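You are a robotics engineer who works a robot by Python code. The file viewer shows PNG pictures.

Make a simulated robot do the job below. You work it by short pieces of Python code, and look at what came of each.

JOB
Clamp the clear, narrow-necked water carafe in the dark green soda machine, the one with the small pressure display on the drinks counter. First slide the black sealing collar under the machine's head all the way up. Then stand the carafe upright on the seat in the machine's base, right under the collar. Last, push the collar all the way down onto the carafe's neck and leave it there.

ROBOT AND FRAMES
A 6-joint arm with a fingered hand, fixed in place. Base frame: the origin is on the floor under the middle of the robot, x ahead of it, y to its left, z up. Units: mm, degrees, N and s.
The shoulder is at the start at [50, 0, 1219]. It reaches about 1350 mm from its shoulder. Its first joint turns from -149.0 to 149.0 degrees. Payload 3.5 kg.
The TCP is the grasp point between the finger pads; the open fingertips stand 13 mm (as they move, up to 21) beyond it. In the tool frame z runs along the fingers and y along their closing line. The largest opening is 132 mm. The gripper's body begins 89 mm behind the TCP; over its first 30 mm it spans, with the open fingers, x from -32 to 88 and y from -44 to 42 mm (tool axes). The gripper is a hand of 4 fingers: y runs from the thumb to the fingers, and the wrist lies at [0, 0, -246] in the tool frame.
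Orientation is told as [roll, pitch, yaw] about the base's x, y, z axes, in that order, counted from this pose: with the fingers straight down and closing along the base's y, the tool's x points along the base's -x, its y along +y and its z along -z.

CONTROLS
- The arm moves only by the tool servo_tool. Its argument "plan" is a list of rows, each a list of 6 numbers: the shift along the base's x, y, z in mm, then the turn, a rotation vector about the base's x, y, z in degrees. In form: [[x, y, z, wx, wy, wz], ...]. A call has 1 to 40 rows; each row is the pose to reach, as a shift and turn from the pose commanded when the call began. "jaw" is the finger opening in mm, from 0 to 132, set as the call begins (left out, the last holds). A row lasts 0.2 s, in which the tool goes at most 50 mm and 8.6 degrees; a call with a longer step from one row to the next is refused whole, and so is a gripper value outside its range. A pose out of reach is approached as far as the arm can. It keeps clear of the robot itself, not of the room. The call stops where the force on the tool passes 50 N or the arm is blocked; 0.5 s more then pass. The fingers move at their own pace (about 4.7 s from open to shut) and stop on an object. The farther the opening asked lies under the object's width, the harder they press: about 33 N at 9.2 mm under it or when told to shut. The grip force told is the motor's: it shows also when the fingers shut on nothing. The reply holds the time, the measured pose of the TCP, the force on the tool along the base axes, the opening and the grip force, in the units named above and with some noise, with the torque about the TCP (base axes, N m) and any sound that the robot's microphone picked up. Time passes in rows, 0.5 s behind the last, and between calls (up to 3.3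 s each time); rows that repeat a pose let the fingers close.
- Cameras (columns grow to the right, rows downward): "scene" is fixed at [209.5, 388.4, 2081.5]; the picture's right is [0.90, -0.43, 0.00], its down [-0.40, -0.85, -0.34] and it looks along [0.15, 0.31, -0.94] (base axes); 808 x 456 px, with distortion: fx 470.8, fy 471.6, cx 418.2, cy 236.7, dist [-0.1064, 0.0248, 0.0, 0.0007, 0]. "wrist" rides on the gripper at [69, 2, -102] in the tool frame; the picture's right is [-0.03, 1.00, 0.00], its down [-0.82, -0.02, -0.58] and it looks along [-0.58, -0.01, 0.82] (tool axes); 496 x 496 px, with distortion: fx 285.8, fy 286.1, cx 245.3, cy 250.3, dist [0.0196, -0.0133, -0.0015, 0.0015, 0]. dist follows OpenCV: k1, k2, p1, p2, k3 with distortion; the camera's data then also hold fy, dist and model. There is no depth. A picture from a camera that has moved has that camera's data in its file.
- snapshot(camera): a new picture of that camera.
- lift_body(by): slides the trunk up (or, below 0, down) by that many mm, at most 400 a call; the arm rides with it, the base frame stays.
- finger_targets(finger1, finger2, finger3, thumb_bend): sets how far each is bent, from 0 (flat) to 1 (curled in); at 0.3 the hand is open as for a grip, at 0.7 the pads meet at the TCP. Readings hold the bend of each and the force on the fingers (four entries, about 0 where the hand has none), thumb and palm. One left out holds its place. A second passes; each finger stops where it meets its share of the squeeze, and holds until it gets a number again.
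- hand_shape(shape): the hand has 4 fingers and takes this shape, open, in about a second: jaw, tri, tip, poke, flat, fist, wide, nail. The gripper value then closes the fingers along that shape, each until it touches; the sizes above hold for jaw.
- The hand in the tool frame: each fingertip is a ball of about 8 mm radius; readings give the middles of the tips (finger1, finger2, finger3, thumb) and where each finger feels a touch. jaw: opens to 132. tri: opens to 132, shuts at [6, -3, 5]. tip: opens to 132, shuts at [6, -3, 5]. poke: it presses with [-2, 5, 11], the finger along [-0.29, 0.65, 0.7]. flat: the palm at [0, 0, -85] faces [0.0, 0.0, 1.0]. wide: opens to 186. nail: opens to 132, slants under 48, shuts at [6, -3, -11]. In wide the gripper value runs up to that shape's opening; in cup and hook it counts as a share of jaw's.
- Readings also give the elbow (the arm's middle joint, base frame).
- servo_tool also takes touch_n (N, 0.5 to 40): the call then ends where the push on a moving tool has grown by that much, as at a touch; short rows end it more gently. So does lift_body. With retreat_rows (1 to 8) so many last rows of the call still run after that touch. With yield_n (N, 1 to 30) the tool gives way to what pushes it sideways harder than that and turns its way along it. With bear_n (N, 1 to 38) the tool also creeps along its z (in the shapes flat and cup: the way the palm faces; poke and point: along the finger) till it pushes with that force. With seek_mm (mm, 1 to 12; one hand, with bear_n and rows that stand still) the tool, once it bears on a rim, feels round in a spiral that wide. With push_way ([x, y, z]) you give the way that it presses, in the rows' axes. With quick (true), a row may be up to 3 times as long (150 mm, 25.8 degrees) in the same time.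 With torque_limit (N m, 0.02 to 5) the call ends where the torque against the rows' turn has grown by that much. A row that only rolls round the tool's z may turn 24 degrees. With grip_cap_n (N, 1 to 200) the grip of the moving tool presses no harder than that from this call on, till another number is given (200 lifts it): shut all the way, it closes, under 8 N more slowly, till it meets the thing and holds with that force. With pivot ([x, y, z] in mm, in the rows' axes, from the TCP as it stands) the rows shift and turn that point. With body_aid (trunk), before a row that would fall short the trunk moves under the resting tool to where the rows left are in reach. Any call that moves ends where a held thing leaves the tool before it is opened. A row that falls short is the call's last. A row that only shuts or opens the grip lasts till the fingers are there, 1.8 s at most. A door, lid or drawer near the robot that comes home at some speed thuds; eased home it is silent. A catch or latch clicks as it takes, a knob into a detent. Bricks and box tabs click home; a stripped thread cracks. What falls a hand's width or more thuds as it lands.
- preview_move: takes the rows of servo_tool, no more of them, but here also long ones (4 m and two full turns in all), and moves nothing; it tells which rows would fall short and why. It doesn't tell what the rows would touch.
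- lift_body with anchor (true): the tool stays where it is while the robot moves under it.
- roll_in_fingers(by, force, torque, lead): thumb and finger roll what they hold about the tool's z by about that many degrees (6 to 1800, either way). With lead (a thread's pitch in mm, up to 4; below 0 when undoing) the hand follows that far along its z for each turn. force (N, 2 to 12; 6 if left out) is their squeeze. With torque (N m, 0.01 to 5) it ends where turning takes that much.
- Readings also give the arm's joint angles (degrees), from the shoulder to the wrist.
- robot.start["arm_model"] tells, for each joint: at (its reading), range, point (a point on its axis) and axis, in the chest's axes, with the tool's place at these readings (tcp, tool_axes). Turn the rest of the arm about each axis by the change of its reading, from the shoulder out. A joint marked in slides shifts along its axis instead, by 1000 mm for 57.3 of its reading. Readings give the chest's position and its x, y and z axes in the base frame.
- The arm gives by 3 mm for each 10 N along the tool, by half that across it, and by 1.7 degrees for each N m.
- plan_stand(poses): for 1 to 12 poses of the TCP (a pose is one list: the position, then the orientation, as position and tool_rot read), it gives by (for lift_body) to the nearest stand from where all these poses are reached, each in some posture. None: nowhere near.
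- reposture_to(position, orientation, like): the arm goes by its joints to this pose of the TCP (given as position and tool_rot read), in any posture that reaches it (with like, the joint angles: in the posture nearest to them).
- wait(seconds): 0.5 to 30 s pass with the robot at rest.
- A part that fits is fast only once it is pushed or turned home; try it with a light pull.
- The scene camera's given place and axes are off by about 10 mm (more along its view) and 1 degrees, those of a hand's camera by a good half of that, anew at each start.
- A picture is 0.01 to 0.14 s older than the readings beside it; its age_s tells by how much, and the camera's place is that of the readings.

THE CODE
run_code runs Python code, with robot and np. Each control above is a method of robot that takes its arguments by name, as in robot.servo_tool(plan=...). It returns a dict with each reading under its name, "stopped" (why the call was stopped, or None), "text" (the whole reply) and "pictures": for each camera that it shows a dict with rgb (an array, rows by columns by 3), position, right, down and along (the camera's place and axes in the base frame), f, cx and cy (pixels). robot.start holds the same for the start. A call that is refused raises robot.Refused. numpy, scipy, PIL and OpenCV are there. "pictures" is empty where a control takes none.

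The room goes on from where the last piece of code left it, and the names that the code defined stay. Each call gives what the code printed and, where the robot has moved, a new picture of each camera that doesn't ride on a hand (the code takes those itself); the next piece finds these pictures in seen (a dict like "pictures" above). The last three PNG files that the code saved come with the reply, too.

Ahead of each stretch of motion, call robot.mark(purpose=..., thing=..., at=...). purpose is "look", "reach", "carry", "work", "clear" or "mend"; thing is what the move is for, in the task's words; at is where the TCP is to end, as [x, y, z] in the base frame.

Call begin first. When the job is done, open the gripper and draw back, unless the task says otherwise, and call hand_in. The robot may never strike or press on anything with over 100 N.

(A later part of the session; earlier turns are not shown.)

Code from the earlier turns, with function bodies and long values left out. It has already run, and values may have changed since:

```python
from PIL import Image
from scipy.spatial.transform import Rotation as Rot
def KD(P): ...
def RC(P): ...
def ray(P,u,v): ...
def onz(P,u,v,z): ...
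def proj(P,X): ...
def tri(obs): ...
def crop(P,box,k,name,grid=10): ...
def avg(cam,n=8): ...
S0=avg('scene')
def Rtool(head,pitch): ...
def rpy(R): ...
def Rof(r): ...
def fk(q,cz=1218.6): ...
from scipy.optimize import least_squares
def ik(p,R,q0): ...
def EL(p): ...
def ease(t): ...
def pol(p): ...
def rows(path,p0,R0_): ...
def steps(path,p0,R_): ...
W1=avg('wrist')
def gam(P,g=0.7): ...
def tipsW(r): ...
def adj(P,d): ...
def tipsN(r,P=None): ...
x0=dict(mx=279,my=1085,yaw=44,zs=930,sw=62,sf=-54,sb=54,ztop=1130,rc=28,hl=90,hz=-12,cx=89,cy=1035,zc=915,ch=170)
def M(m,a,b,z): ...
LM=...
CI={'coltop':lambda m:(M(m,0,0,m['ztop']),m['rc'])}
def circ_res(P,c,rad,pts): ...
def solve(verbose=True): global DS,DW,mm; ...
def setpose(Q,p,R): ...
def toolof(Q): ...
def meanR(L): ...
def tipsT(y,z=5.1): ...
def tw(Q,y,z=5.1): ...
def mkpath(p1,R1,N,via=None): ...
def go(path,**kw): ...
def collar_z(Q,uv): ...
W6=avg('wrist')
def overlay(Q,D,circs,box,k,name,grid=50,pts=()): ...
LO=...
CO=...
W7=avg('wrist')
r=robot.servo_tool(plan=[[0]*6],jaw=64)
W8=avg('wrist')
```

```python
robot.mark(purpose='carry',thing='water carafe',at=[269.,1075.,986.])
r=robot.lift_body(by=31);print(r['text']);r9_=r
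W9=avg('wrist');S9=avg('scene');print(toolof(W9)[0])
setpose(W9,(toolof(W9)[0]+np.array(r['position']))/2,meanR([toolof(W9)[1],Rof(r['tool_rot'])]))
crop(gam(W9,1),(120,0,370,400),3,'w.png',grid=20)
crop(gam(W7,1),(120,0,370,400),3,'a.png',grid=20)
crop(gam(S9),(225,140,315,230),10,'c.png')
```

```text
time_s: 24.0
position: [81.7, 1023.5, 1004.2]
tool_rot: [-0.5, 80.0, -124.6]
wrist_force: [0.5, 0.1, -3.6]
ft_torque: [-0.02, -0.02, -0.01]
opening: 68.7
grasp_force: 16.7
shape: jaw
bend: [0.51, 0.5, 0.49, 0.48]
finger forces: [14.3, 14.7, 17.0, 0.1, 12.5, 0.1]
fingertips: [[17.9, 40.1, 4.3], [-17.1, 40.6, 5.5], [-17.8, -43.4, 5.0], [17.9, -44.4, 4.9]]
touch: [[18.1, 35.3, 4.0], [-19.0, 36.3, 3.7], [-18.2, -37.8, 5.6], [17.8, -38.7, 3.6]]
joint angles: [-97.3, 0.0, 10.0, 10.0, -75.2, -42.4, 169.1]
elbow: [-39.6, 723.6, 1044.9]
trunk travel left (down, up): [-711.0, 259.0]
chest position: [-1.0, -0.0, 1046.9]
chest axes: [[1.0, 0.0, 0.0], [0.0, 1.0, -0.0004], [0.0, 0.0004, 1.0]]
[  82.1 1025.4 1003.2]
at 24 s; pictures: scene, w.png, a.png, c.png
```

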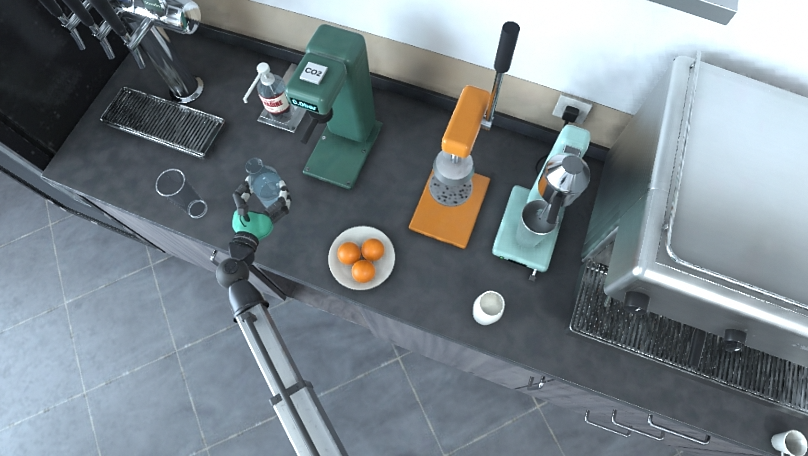

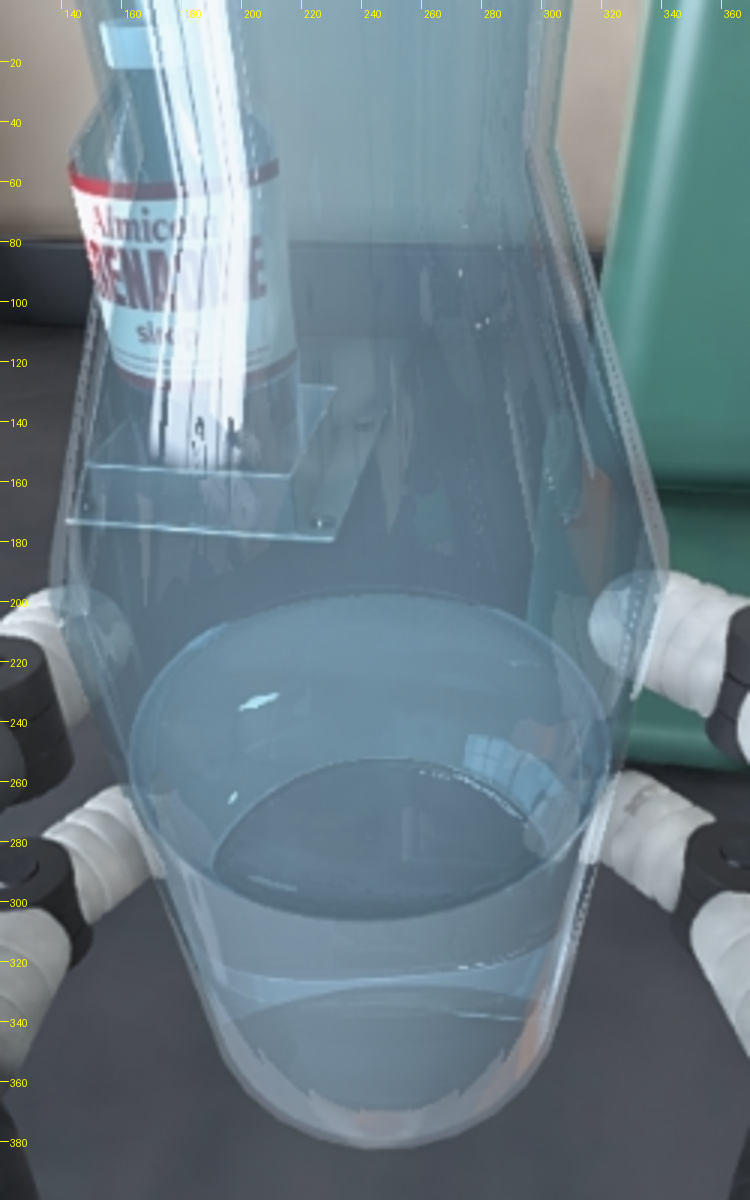

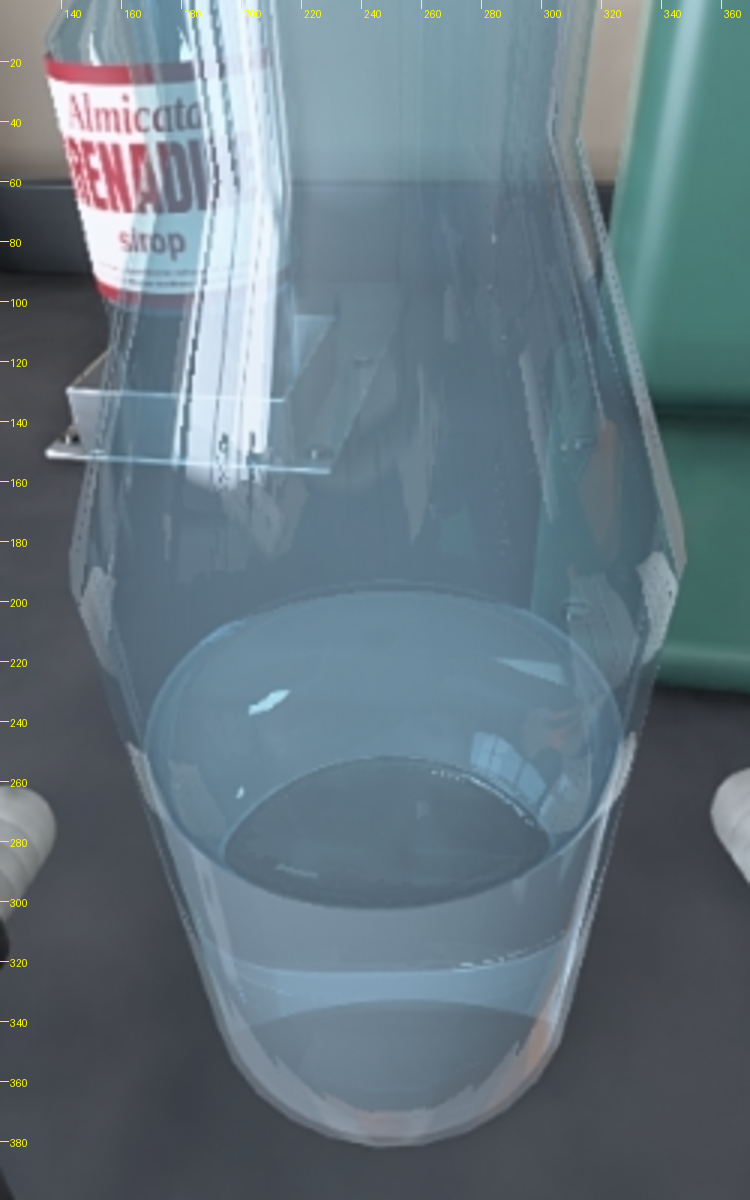

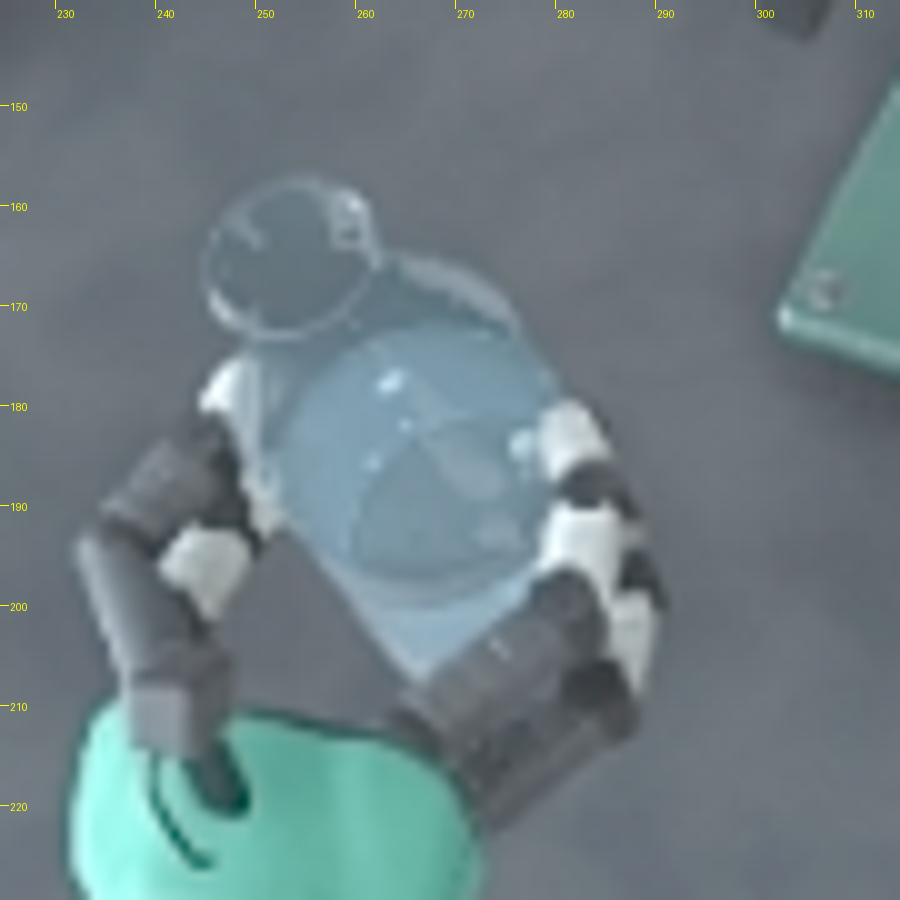

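```python
print('neck by scene',onz(adj(S9,DS),253.4,165.2,mm['zc']+mm['ch']+31.3))
Rh=meanR([W6['tR'],W7['tR'],W9['tR']])
cur=[np.array([81.8,1024.1,1003.4]),Rh]
hd=Rh[:,2].copy();hd[2]=0;hd/=np.linalg.norm(hd);lf=np.array([-hd[1],hd[0],0])
off=4.0*hd+1.8*lf;print('axis now',cur[0]+off)
Z=Rot.from_rotvec([0,0,-7],degrees=True).as_matrix()
tg=M(mm,0,0,1003.4)-Z@off
pth=mkpath(tg,Z@Rh,12,via=M(mm,-100,15,1003.4))
q=[-97,10,-75,-42,169,1046]
for p,R in pth: q=ik(p,R,q);print(p,q)
pv=robot.preview_move(plan=rows(pth,*cur))['text'];print(pv)
assert 'every row' in pv
robot.mark(purpose='carry',thing='water carafe',at=[float(tg[0]),float(tg[1]),986.])
r=go(pth);r10_=r
W10=avg('wrist');S10=avg('scene');print(toolof(W10)[0])
setpose(W10,(toolof(W10)[0]+np.array(r['position'])+cur[0])/3,meanR([toolof(W10)[1],Rof(r['tool_rot'])]))
zb=mm['zc']+31.3
overlay(W10,DW,[(M(mm,0,0,zb+2),mm['rb']),(M(mm,0,0,zb+mm['hs']),mm['rb'])],(0,0,496,496),2,'w.png',pts=[LM[k](mm) for k in('FL','FR','BL','BR')])
overlay(S10,DS,[(M(mm,0,0,zb+mm['ch']),mm['rn'])],(280,90,380,200),9,'c.png',grid=10)
```

```text
neck by scene [  81.  1026.6 1110.9]
axis now [  82.6 1028.4 1003.4]
[  86.1 1023.9 1003.4] [ -97.    10.   -75.1  -42.3  169.  1046.1]
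[  97.7 1023.5 1003.4] [ -96.3   10.   -75.   -42.   168.8 1046.1]
[ 115.  1023.6 1003.4] [ -95.2   10.   -74.9  -41.5  168.6 1046.1]
[ 136.1 1024.9 1003.4] [ -93.9   10.   -74.7  -40.9  168.4 1046.1]
[ 159.4 1028.  1003.4] [ -92.5   10.2  -74.5  -40.4  168.2 1046.1]
[ 183.1 1033.1 1003.4] [ -91.    10.3  -74.3  -39.8  167.9 1046.1]
[ 206.  1040.2 1003.4] [ -89.7   10.6  -74.2  -39.3  167.7 1046.1]
[ 226.8 1048.7 1003.4] [ -88.5   10.9  -74.   -39.   167.5 1046.1]
[ 244.5 1057.6 1003.4] [ -87.5   11.3  -73.9  -38.7  167.4 1046.1]
[ 258.2 1065.6 1003.4] [ -86.7   11.5  -73.9  -38.6  167.4 1046.1]
[ 267.  1071.4 1003.4] [ -86.3   11.8  -73.9  -38.5  167.3 1046.1]
[ 270.2 1073.6 1003.4] [ -86.1   11.8  -73.8  -38.5  167.3 1046.1]
every row is in reach
fingertips at the last pose, as now bent (base frame): [[305.0, 1053.0, 1021.0], [302.0, 1048.0, 985.0], [238.0, 1103.0, 985.0], [242.0, 1108.0, 1021.0]]
time_s: 26.8
position: [269.0, 1073.6, 1003.6]
tool_rot: [0.2, 80.0, -130.7]
wrist_force: [-0.1, -0.6, -3.2]
ft_torque: [-0.04, 0.02, -0.03]
opening: 68.7
grasp_force: 17.2
shape: jaw
bend: [0.51, 0.5, 0.49, 0.48]
finger forces: [14.2, 14.8, 16.9, 0.0, 12.4, 0.1]
fingertips: [[17.9, 40.1, 4.3], [-17.1, 40.6, 5.5], [-17.8, -43.4, 5.0], [17.9, -44.4, 4.9]]
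touch: [[17.9, 34.5, 4.0], [-18.4, 36.5, 3.6], [-17.5, -38.4, 6.0], [17.6, -39.4, 4.5]]
joint angles: [-86.1, 0.0, 11.8, 11.8, -73.8, -38.0, 167.1]
elbow: [102.8, 791.0, 1045.8]
joints allow a turn about the tool's z of: [0.0, -340.0]
trunk travel left (down, up): [-711.0, 259.0]
chest position: [-0.9, -0.0, 1046.9]
chest axes: [[1.0, 0.0, -0.0001], [0.0, 1.0, -0.0003], [0.0001, 0.0003, 1.0]]
cur [ 270.2 1073.6 1003.4]
[ 269.9 1073.8 1003.5]
at 27 s; pictures: scene, w.png, c.png
```

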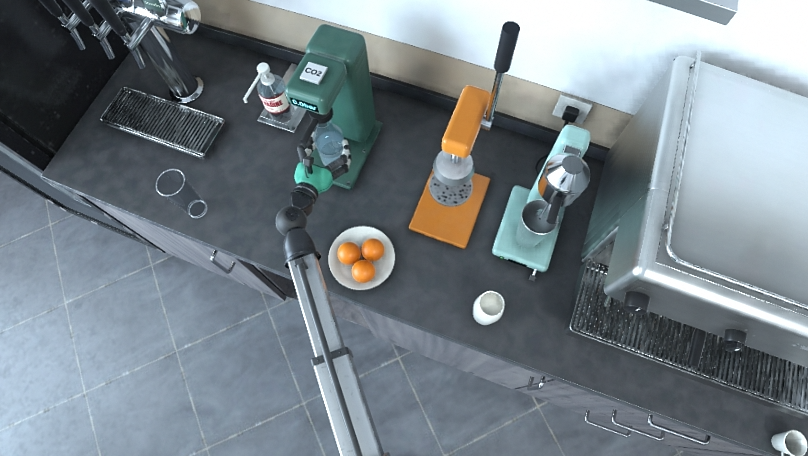

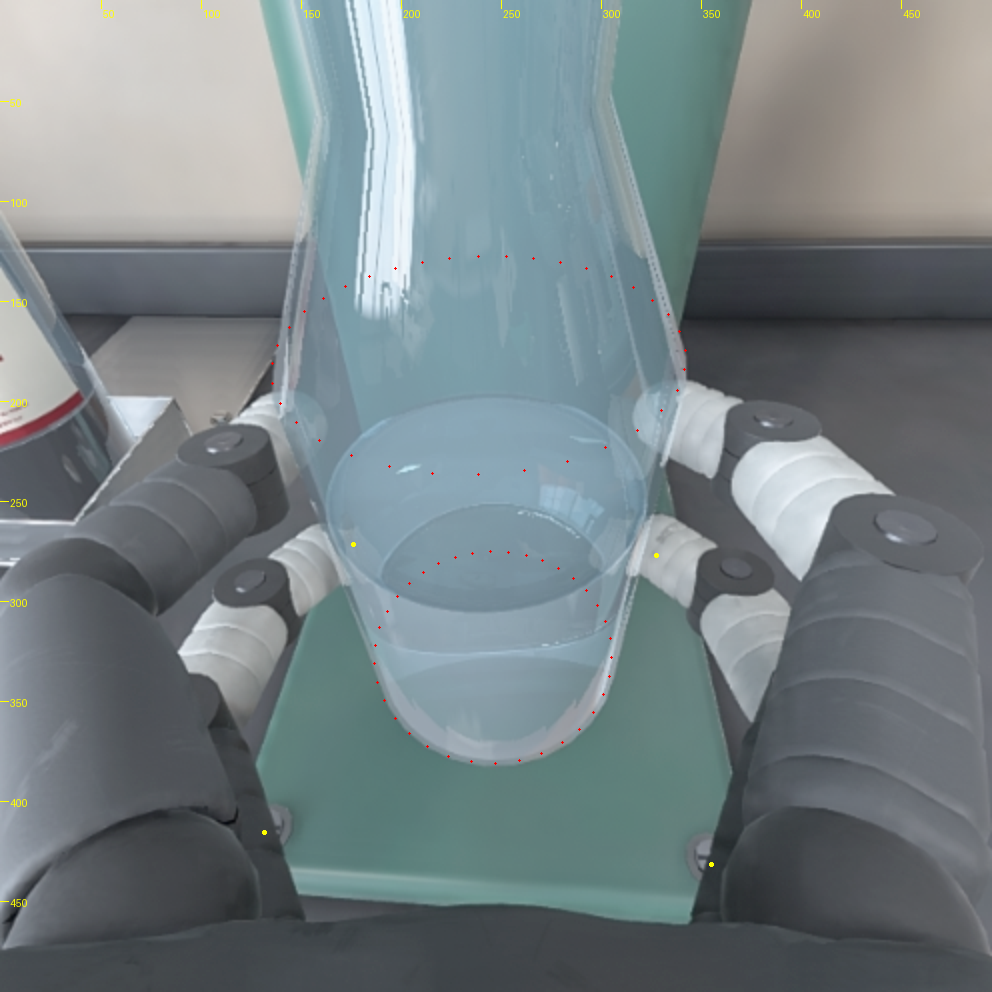

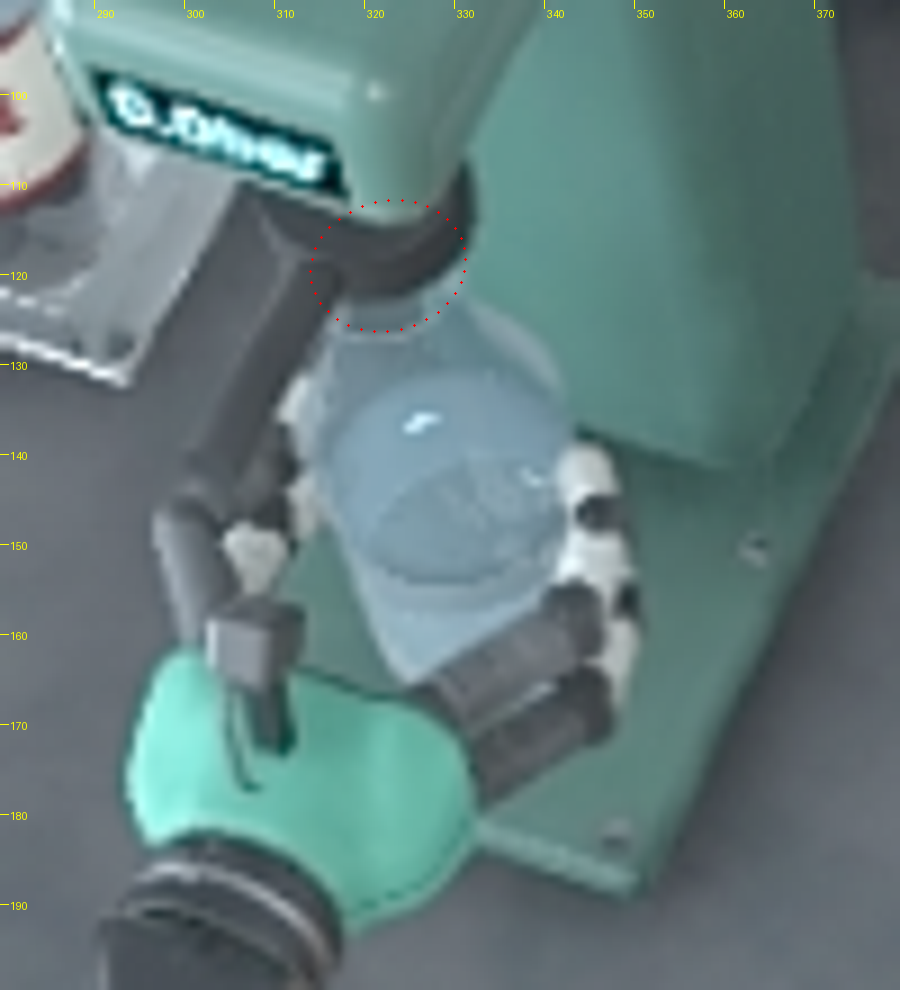

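```python
a=crop(gam(W10),(115,385,175,455),9,'c.png');b=crop(gam(W10),(320,400,380,470),9,'c.png')
im=Image.new('RGB',(1080,630));im.paste(a,(0,0));im.paste(b,(540,0));im.save('c.png')
crop(gam(W7),(410,135,496,245),9,'a.png')
crop(gam(W9),(400,160,486,270),9,'b.png')
for Q in (W7,W9,W10): print([proj(adj(Q,DW),LM[k](mm))[0] for k in('FL','FR','BL','BR')])
```

```text
[array([312.2, 203.2]), array([472. , 215.7]), array([314.4, 146.7]), array([435.2, 152.6])]
[array([307. , 230.9]), array([452.1, 244.8]), array([310.1, 172.1]), array([422.4, 179.3])]
[array([131.5, 415.7]), array([355.4, 431.6]), array([176.2, 271.9]), array([327.9, 277.2])]
at 27 s; pictures: c.png, a.png, b.png
```

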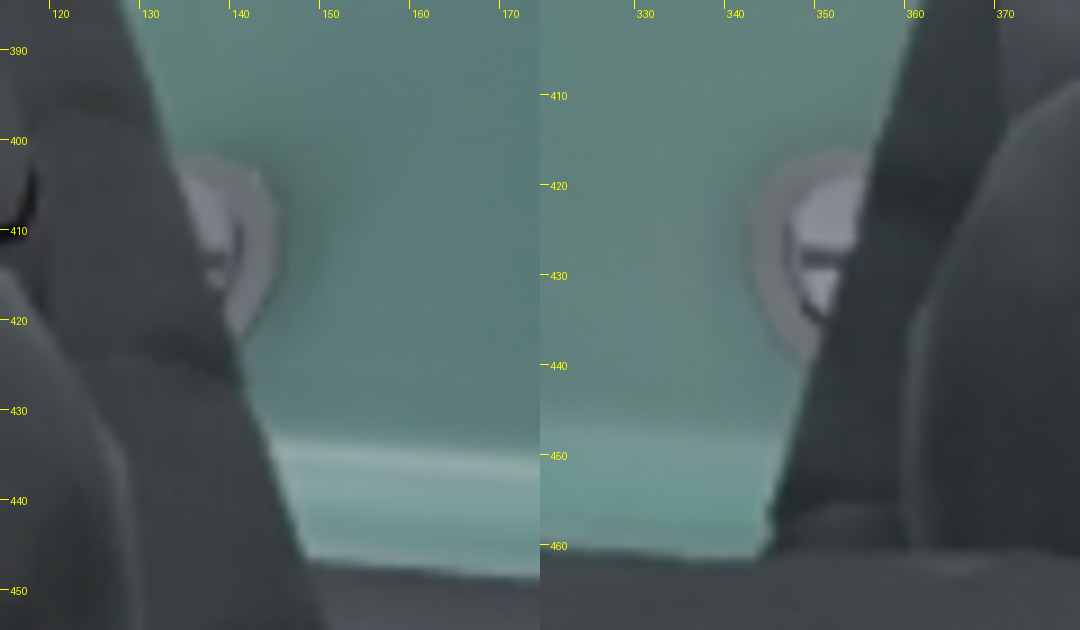

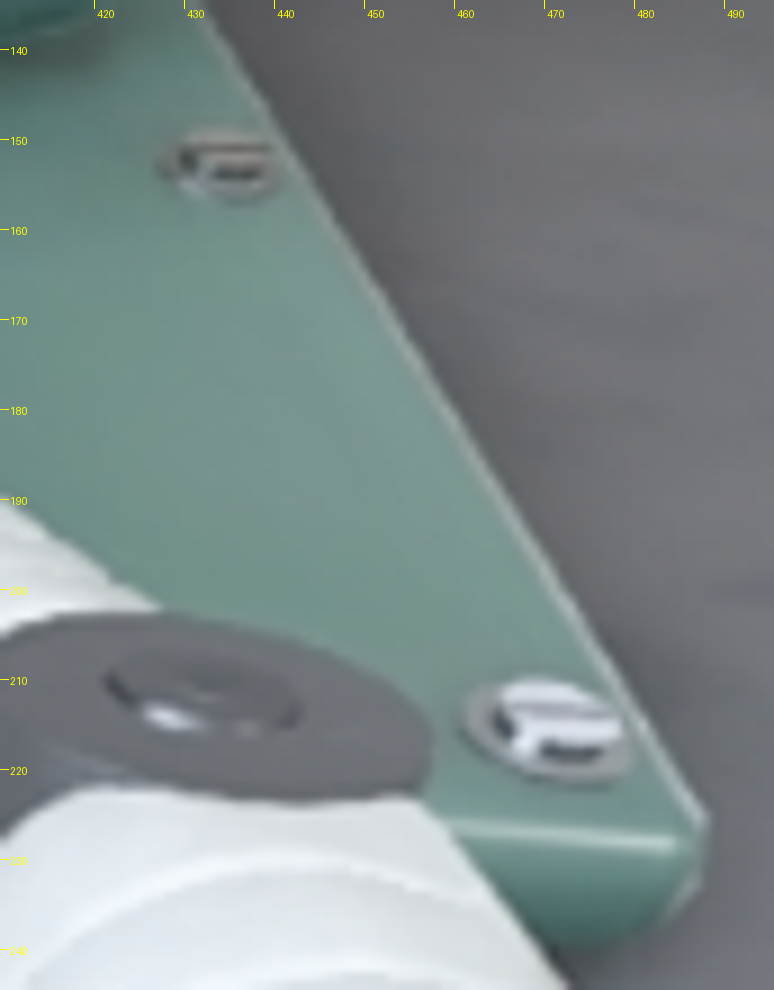

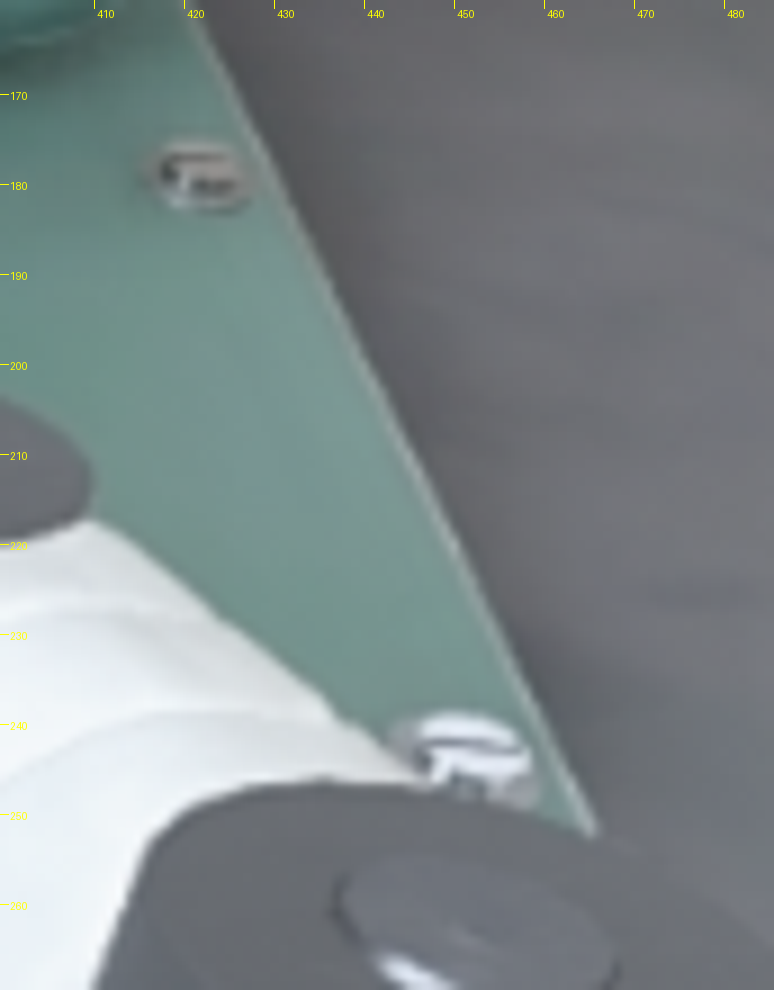

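```python
LO+=[('w',W10,'FL',(134,413),1.2),('w',W10,'FR',(354.4,428.3),1.2),('w',W7,'FR',(470.6,215.9),1),('w',W7,'BR',(434.1,152.9),1),('w',W9,'FR',(451,244.2),1),('w',W9,'BR',(421.6,179.2),1)]
import io,contextlib
buf=io.StringIO()
with contextlib.redirect_stdout(buf): solve()
print(buf.getvalue().split('res')[0])
print([proj(adj(W10,DW),LM[k](mm))[0] for k in('FL','FR')])
# carafe bottom in this view
pts=[(246,382.6),(220,377.3),(200,362),(193,348),(272,377.5),(292,364),(303,346)]
sp=[(136.3,186),(342.3,182)]
res=least_squares(lambda v:np.r_[circ_res(adj(W10,DW),np.array([v[0],v[1],mm['zc']+31.5+2]),mm['rb'],pts),circ_res(adj(W10,DW),np.array([v[0],v[1],mm['zc']+31.5+mm['hs']]),mm['rb'],sp)],[271,1078])
print(res.x,res.fun,'offset',res.x-[mm['mx'],mm['my']])
```

```text
DS [-2.7  9.5 18.3  0.4 -0.  -1. ] DW [ 0.2 -2.9 -8.8  0.  -0.2  0.1] [0.4 0.4 0.8 0.1 0.1 0.1]
{'mx': (271.5, 0.7), 'my': (1077.8, 0.7), 'yaw': (45.2, 0.1), 'zs': (916.2, 0.9), 'sw': (62.2, 0.2), 'sf': (-52.1, 0.8), 'sb': (55.0, 1.0), 'ztop': (1129.2, 0.7), 'rc': (27.6, 0.2), 'hl': (90.5, 1.0), 'hz': (-7.4, 0.4), 'cx': (84.6, 0.5), 'cy': (1027.2, 0.7), 'zc': (902.3, 1.8), 'ch': (177.2, 1.7), 'rn': (20.8, 0.2), 'rb': (37.6, 0.5), 'cth': (19.4, 0.2), 'rise': (25.1, 0.3), 'hs': (109.0, 3.9)}

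[array([132.8, 413.9]), array([354.8, 429.3])]
[ 271.4 1077.1] [ 0.4  0.5 -0.2 -1.9  0.6  0.6  0.1 -0.4 -1.8] offset [-0.1 -0.7]
at 27 s; pictures: none, as the robot has not moved
```

```python
r=robot.lift_body(by=-23,touch_n=4.5);print(r['text']);r11_=r
W11=avg('wrist');print(toolof(W11)[0])
crop(gam(W11),(0,0,496,496),2,'w.png',grid=50)
```

```text
time_s: 28.5
position: [270.4, 1073.1, 989.0]
tool_rot: [-0.7, 80.0, -131.4]
wrist_force: [0.0, -0.4, -3.9]
ft_torque: [-0.06, 0.01, 0.02]
opening: 68.7
grasp_force: 17.5
shape: jaw
bend: [0.51, 0.5, 0.49, 0.48]
finger forces: [14.1, 15.2, 17.0, 0.1, 12.7, 0.0]
fingertips: [[17.9, 40.1, 4.3], [-17.1, 40.6, 5.5], [-17.8, -43.4, 5.0], [17.9, -44.4, 4.9]]
touch: [[18.7, 35.3, 3.9], [-19.0, 36.1, 4.4], [-18.1, -37.5, 6.0], [18.2, -38.9, 4.3]]
joint angles: [-86.1, 0.0, 11.8, 11.8, -73.6, -38.0, 167.0]
elbow: [103.1, 790.5, 1032.3]
trunk travel left (down, up): [-697.0, 273.0]
chest position: [1.2, 0.6, 1031.7]
chest axes: [[1.0, 0.0, 0.0], [0.0, 1.0, -0.0001], [0.0, 0.0001, 1.0]]
stopped: the force on the tool changed by as much as was asked; the commanded pose is now the measured one
[ 270.2 1072.7  988.9]
at 29 s; pictures: scene, w.png
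```

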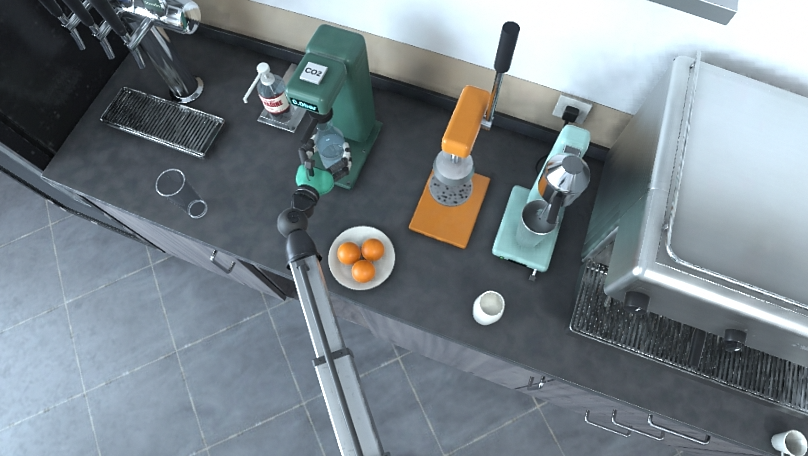

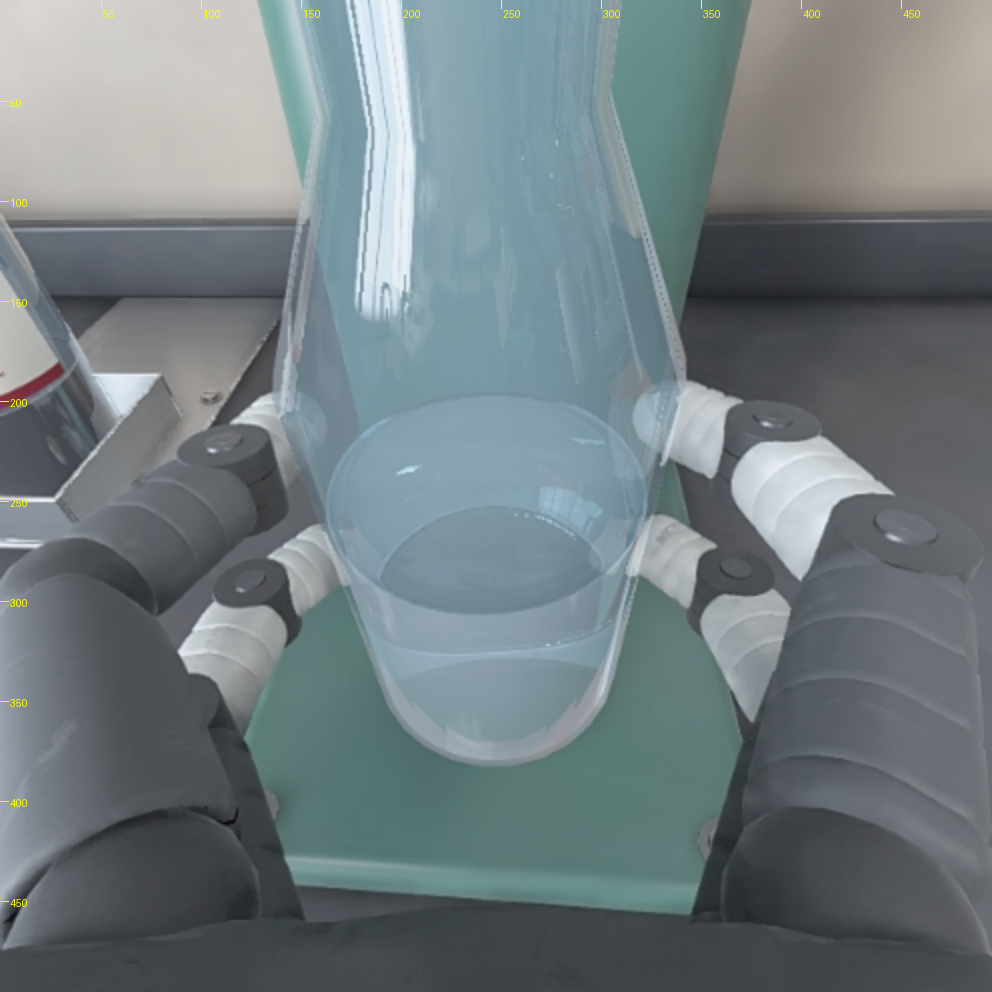

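```python
r=robot.lift_body(by=-2.2);print(r['text']);r12_=r
```

```text
time_s: 29.1
position: [270.5, 1072.8, 988.6]
tool_rot: [-0.7, 80.0, -131.6]
wrist_force: [1.7, 1.5, 7.3]
ft_torque: [0.09, 0.18, -0.02]
opening: 68.7
grasp_force: 17.3
shape: jaw
bend: [0.51, 0.5, 0.49, 0.48]
finger forces: [15.0, 14.5, 17.6, 0.1, 12.6, 0.0]
fingertips: [[17.9, 40.1, 4.3], [-17.1, 40.6, 5.5], [-17.8, -43.4, 5.0], [19.9, -43.7, 5.2]]
touch: [[17.9, 35.3, 4.2], [-18.7, 36.4, 4.6], [-17.9, -37.9, 5.5], [19.1, -39.9, 3.7]]
joint angles: [-86.1, 0.0, 11.8, 11.8, -73.7, -38.0, 167.1]
elbow: [104.2, 791.8, 1032.3]
trunk travel left (down, up): [-694.0, 276.0]
chest position: [0.2, -1.3, 1030.5]
chest axes: [[1.0, 0.0, 0.0001], [0.0, 1.0, 0.0007], [-0.0001, -0.0007, 1.0]]
at 29 s; pictures: scene
```

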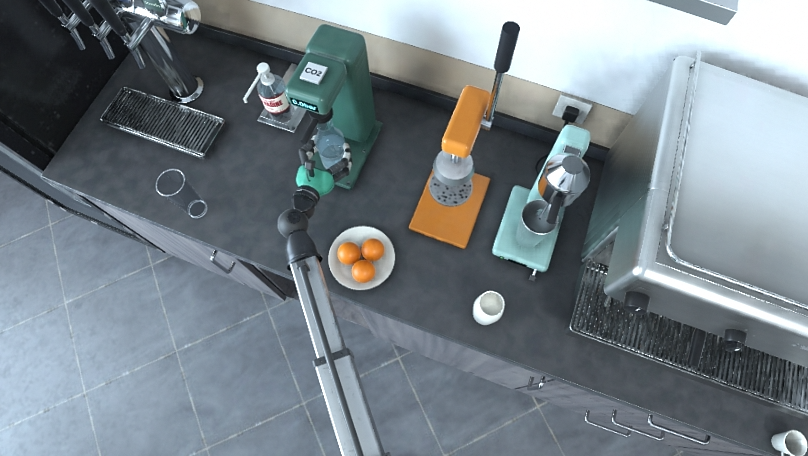

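```python
def toM(p):
    y=np.radians(mm['yaw']);d=np.array(p)-M(mm,0,0,0);return np.array([d[0]*np.cos(y)+d[1]*np.sin(y),-d[0]*np.sin(y)+d[1]*np.cos(y),d[2]])
for a,b in [((216,43.5),(291,104)),((314,41.5),(318.3,111.7))]:
    X,er=tri([(adj(W1,DW),*a),(adj(S0,DS),*b)]);print('display corner',toM(X),er)
cur=[np.array([270.2,1073.2,987.2]),meanR([Rof(r11_['tool_rot']),Rof(r12_['tool_rot']),W10['tR']])]
tg=M(mm,-118,0,987.2)
pth=[(cur[0].copy(),cur[1].copy())]+mkpath(tg,cur[1],8,via=M(mm,-55,-4,987))
robot.mark(purpose='clear',thing='water carafe',at=[float(x) for x in tg])
r=robot.servo_tool(plan=[[0]*6],jaw=94);print(r['text'])
assert r['opening']>85
r=go(pth[1:]);r13_=r
W13=avg('wrist');S13=avg('scene');print(toolof(W13)[0])
setpose(W13,(toolof(W13)[0]+np.array(r['position'])+cur[0])/3,meanR([toolof(W13)[1],Rof(r['tool_rot'])]))
zb=mm['zc']+16
overlay(W13,DW,[(M(mm,0,0,zb+2),mm['rb']),(M(mm,0,0,zb+mm['hs']),mm['rb'])],(0,0,496,496),2,'w.png',pts=[LM[k](mm) for k in('FL','FR','BL','BR')])
overlay(S13,DS,[(M(mm,0,0,zb+mm['ch']),mm['rn']),(M(mm,0,0,zb+2),mm['rb'])],(280,90,380,200),9,'c.png',grid=10)
```

```text
display corner [ -48.    32.7 1217. ] [0.2, 0.2]
display corner [ -46.2  -33.  1217. ] [0.6, 0.6]
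time_s: 30.9
position: [270.4, 1073.9, 985.5]
tool_rot: [0.1, 80.0, -130.7]
wrist_force: [-0.4, 1.0, -0.3]
mean force: [0.16, -0.29, 2.21]
ft_torque: [-0.02, -0.02, 0.0]
opening: 91.7
grasp_force: 0.1
shape: jaw
bend: [0.42, 0.42, 0.42, 0.42]
finger forces: [0.1, 0.1, 0.1, 0.0, 0.0, 0.0]
fingertips: [[17.8, 55.7, 4.6], [-18.6, 54.5, 4.4], [-17.8, -55.0, 5.1], [18.5, -55.0, 4.9]]
joint angles: [-86.0, 0.0, 11.8, 11.8, -73.6, -38.0, 167.0]
elbow: [107.2, 791.6, 1029.9]
joints allow a turn about the tool's z of: [0.0, -340.0]
trunk travel left (down, up): [-695.0, 275.0]
chest position: [0.3, 0.1, 1031.0]
chest axes: [[1.0, 0.0, 0.0], [0.0, 1.0, 0.0], [0.0, 0.0, 1.0]]
time_s: 33.0
position: [186.4, 995.7, 987.5]
tool_rot: [0.1, 80.1, -130.8]
wrist_force: [0.5, 0.7, 0.1]
ft_torque: [0.0, 0.02, 0.02]
opening: 91.8
grasp_force: 0.1
shape: jaw
bend: [0.42, 0.42, 0.42, 0.42]
finger forces: [0.0, 0.0, 0.0, 0.0, 0.0, 0.1]
fingertips: [[17.8, 55.7, 4.6], [-18.6, 54.5, 4.4], [-17.8, -55.0, 5.1], [18.5, -55.0, 4.9]]
joint angles: [-91.6, 0.0, 9.5, 9.5, -75.4, -43.4, 169.3]
elbow: [28.2, 711.9, 1029.3]
joints allow a turn about the tool's z of: [0.0, -340.0]
trunk travel left (down, up): [-695.0, 275.0]
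chest position: [0.3, 0.1, 1031.0]
chest axes: [[1.0, 0.0, 0.0], [0.0, 1.0, 0.0], [0.0, 0.0, 1.0]]
cur [188.3 994.1 987.2]
[186.9 994.7 987.1]
at 33 s; pictures: scene, w.png, c.png
```

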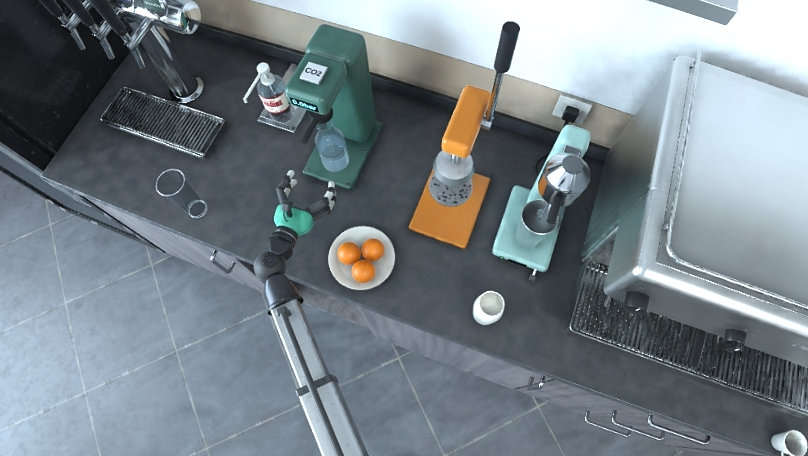

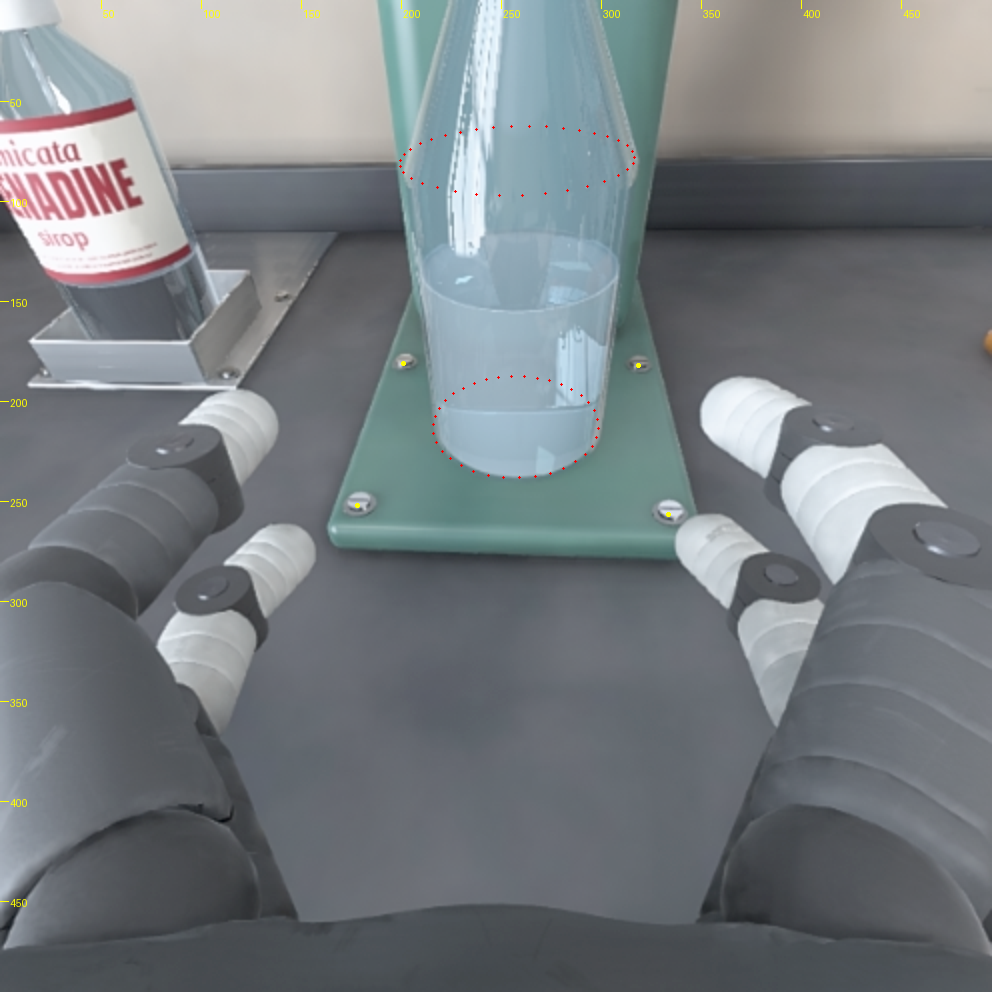

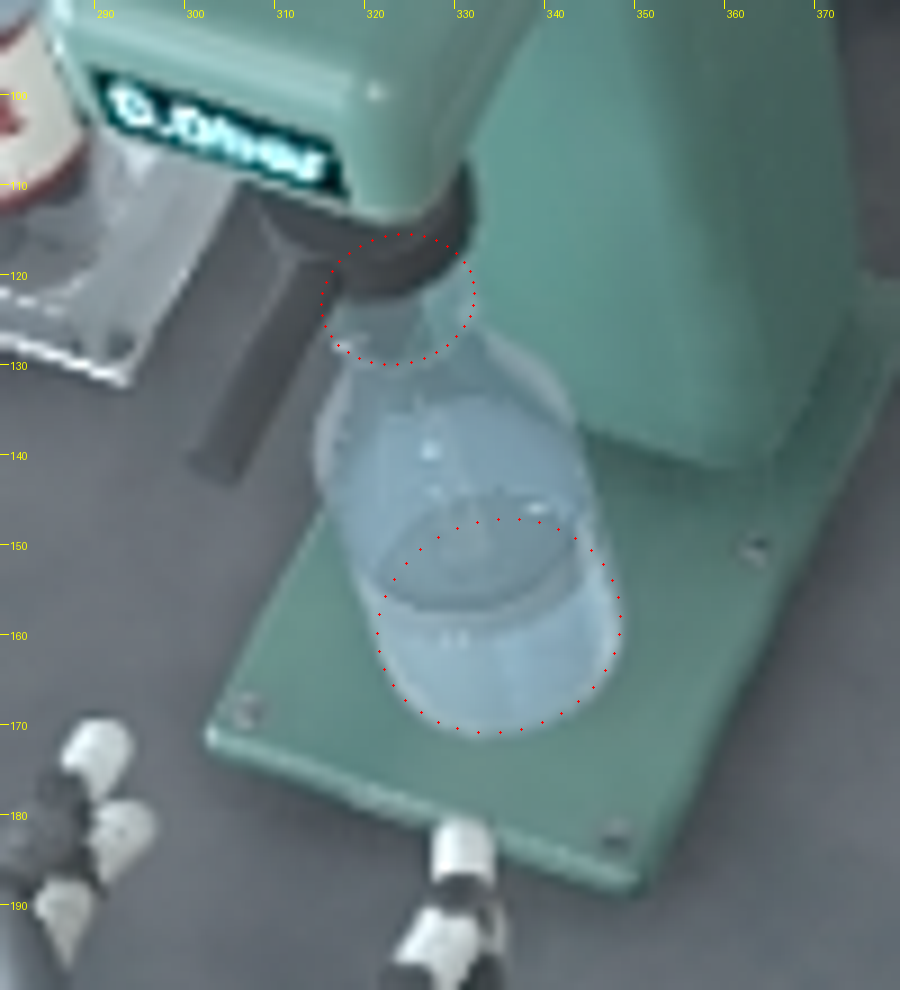

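```python
tg=M(mm,-76,0,1191)
robot.mark(purpose='reach',thing='black sealing collar',at=[float(x) for x in tg])
r=robot.lift_body(by=204);print(r['text']);r14_=r
W14=avg('wrist');print(toolof(W14)[0])
setpose(W14,(toolof(W14)[0]+np.array(r['position']))/2,meanR([toolof(W14)[1],Rof(r['tool_rot'])]))
overlay(W14,DW,[(M(mm,0,0,zb+2),mm['rb']),(M(mm,0,0,zb+mm['ch']),mm['rn']),CI['coltop2'](mm)],(0,0,496,496),2,'w.png',pts=[LM[k](mm) for k in('FL','FR','BL','BR','hend2')])
```

```text
time_s: 35.8
position: [186.3, 994.3, 1189.4]
tool_rot: [0.1, 80.0, -130.7]
wrist_force: [-0.2, 0.7, 0.4]
ft_torque: [0.0, 0.01, -0.01]
opening: 91.8
grasp_force: 0.0
shape: jaw
bend: [0.42, 0.42, 0.42, 0.42]
finger forces: [0.1, 0.0, 0.0, 0.0, 0.0, 0.1]
fingertips: [[17.8, 55.7, 4.6], [-18.6, 54.5, 4.4], [-17.8, -55.0, 5.1], [18.5, -55.0, 4.9]]
joint angles: [-91.6, 0.0, 9.5, 9.5, -75.4, -43.4, 169.3]
elbow: [28.1, 710.0, 1232.0]
trunk travel left (down, up): [-899.0, 71.0]
chest position: [0.5, 0.4, 1234.5]
chest axes: [[1.0, 0.0, 0.0], [0.0, 1.0, -0.0001], [0.0, 0.0001, 1.0]]
[ 186.9  995.4 1189.9]
at 36 s; pictures: scene, w.png
```

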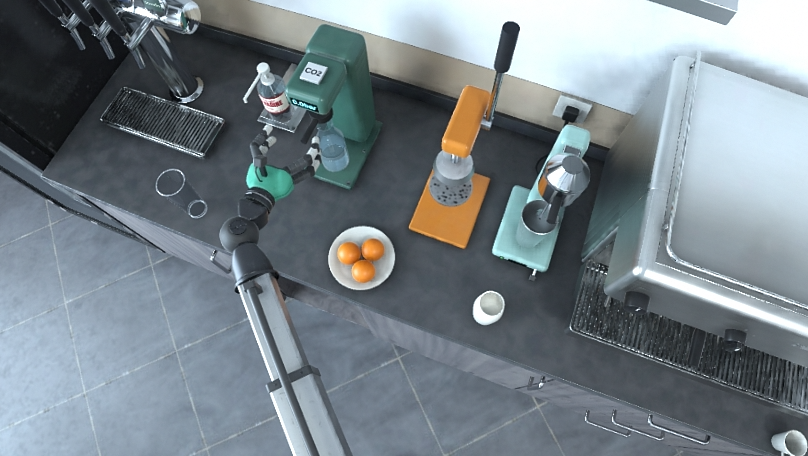

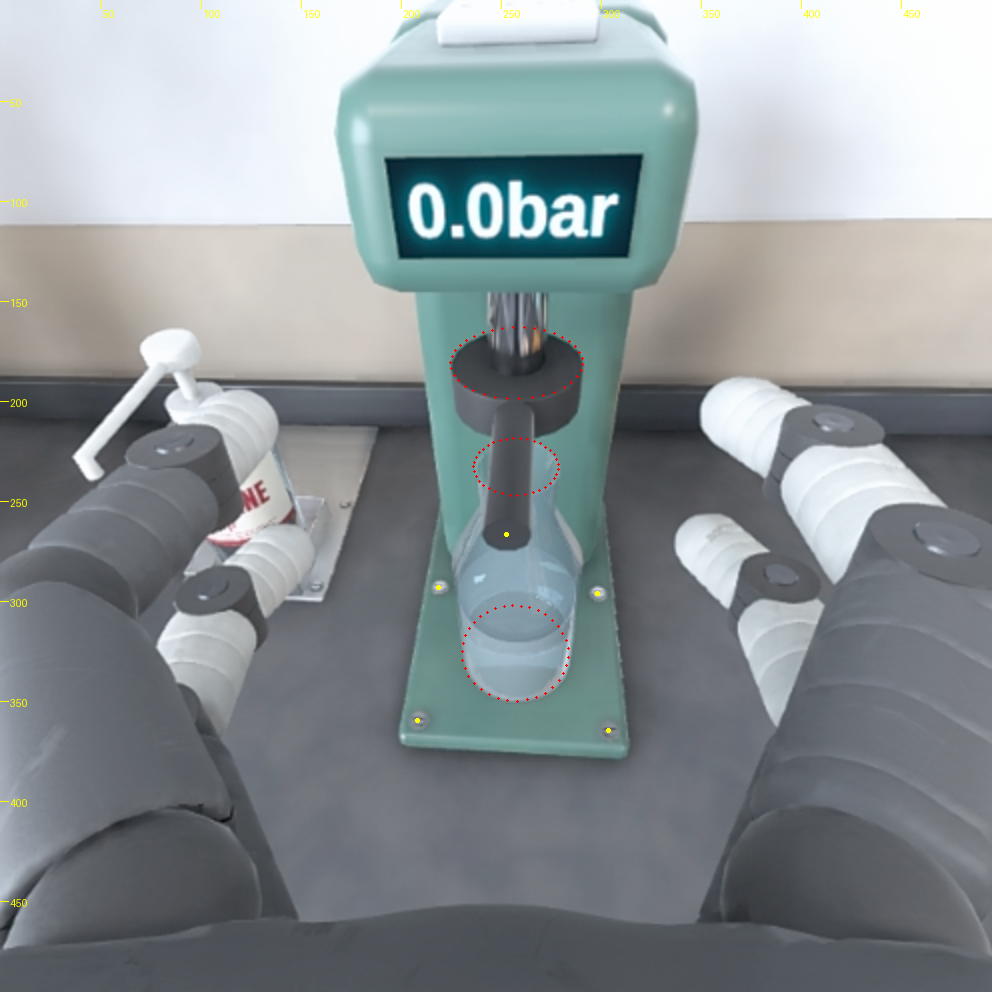

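```python
cur=[np.array([186.8,994.9,1190.2]),meanR([W13['tR'],W14['tR']])]
r=go(mkpath(M(mm,-76,0,1190.2),cur[1],12),jaw=0);r15_=r
W15=avg('wrist');print(toolof(W15)[0])
setpose(W15,(toolof(W15)[0]+np.array(r['position'])+cur[0])/3,meanR([toolof(W15)[1],Rof(r['tool_rot'])]))
print([toM(x) for x in tipsW(r)])
overlay(W15,DW,[CI['coltop2'](mm)],(0,0,496,496),2,'w.png',pts=[LM[k](mm) for k in('FL','FR','BL','BR','hend2')])
```

```text
time_s: 41.7
position: [216.6, 1022.9, 1190.3]
tool_rot: [0.1, 80.1, -130.7]
wrist_force: [-0.3, 0.8, 0.0]
ft_torque: [-0.01, -0.01, 0.01]
opening: 0.1
grasp_force: 2.9
shape: jaw
bend: [0.71, 0.71, 0.71, 0.7]
finger forces: [0.0, 0.0, 0.0, 0.1, 0.1, 0.0]
fingertips: [[18.2, 5.8, 4.6], [-17.6, 6.7, 4.4], [-17.8, -5.5, 4.1], [19.2, -6.6, 5.1]]
joint angles: [-89.4, 0.0, 10.3, 10.3, -74.8, -41.2, 168.5]
elbow: [55.1, 739.7, 1235.5]
joints allow a turn about the tool's z of: [0.0, -340.0]
trunk travel left (down, up): [-899.0, 71.0]
chest position: [0.5, 0.3, 1234.5]
chest axes: [[1.0, 0.0, 0.0], [0.0, 1.0, 0.0], [0.0, 0.0, 1.0]]
cur [ 217.9 1023.9 1190.2]
[ 217.5 1025.3 1190.5]
[array([ -69.5,   -5. , 1207.4]), array([ -75.8,   -6.4, 1172.2]), array([ -77. ,    5.8, 1172.1]), array([ -69.8,    7.4, 1208.3])]
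at 42 s; pictures: scene, w.png
```

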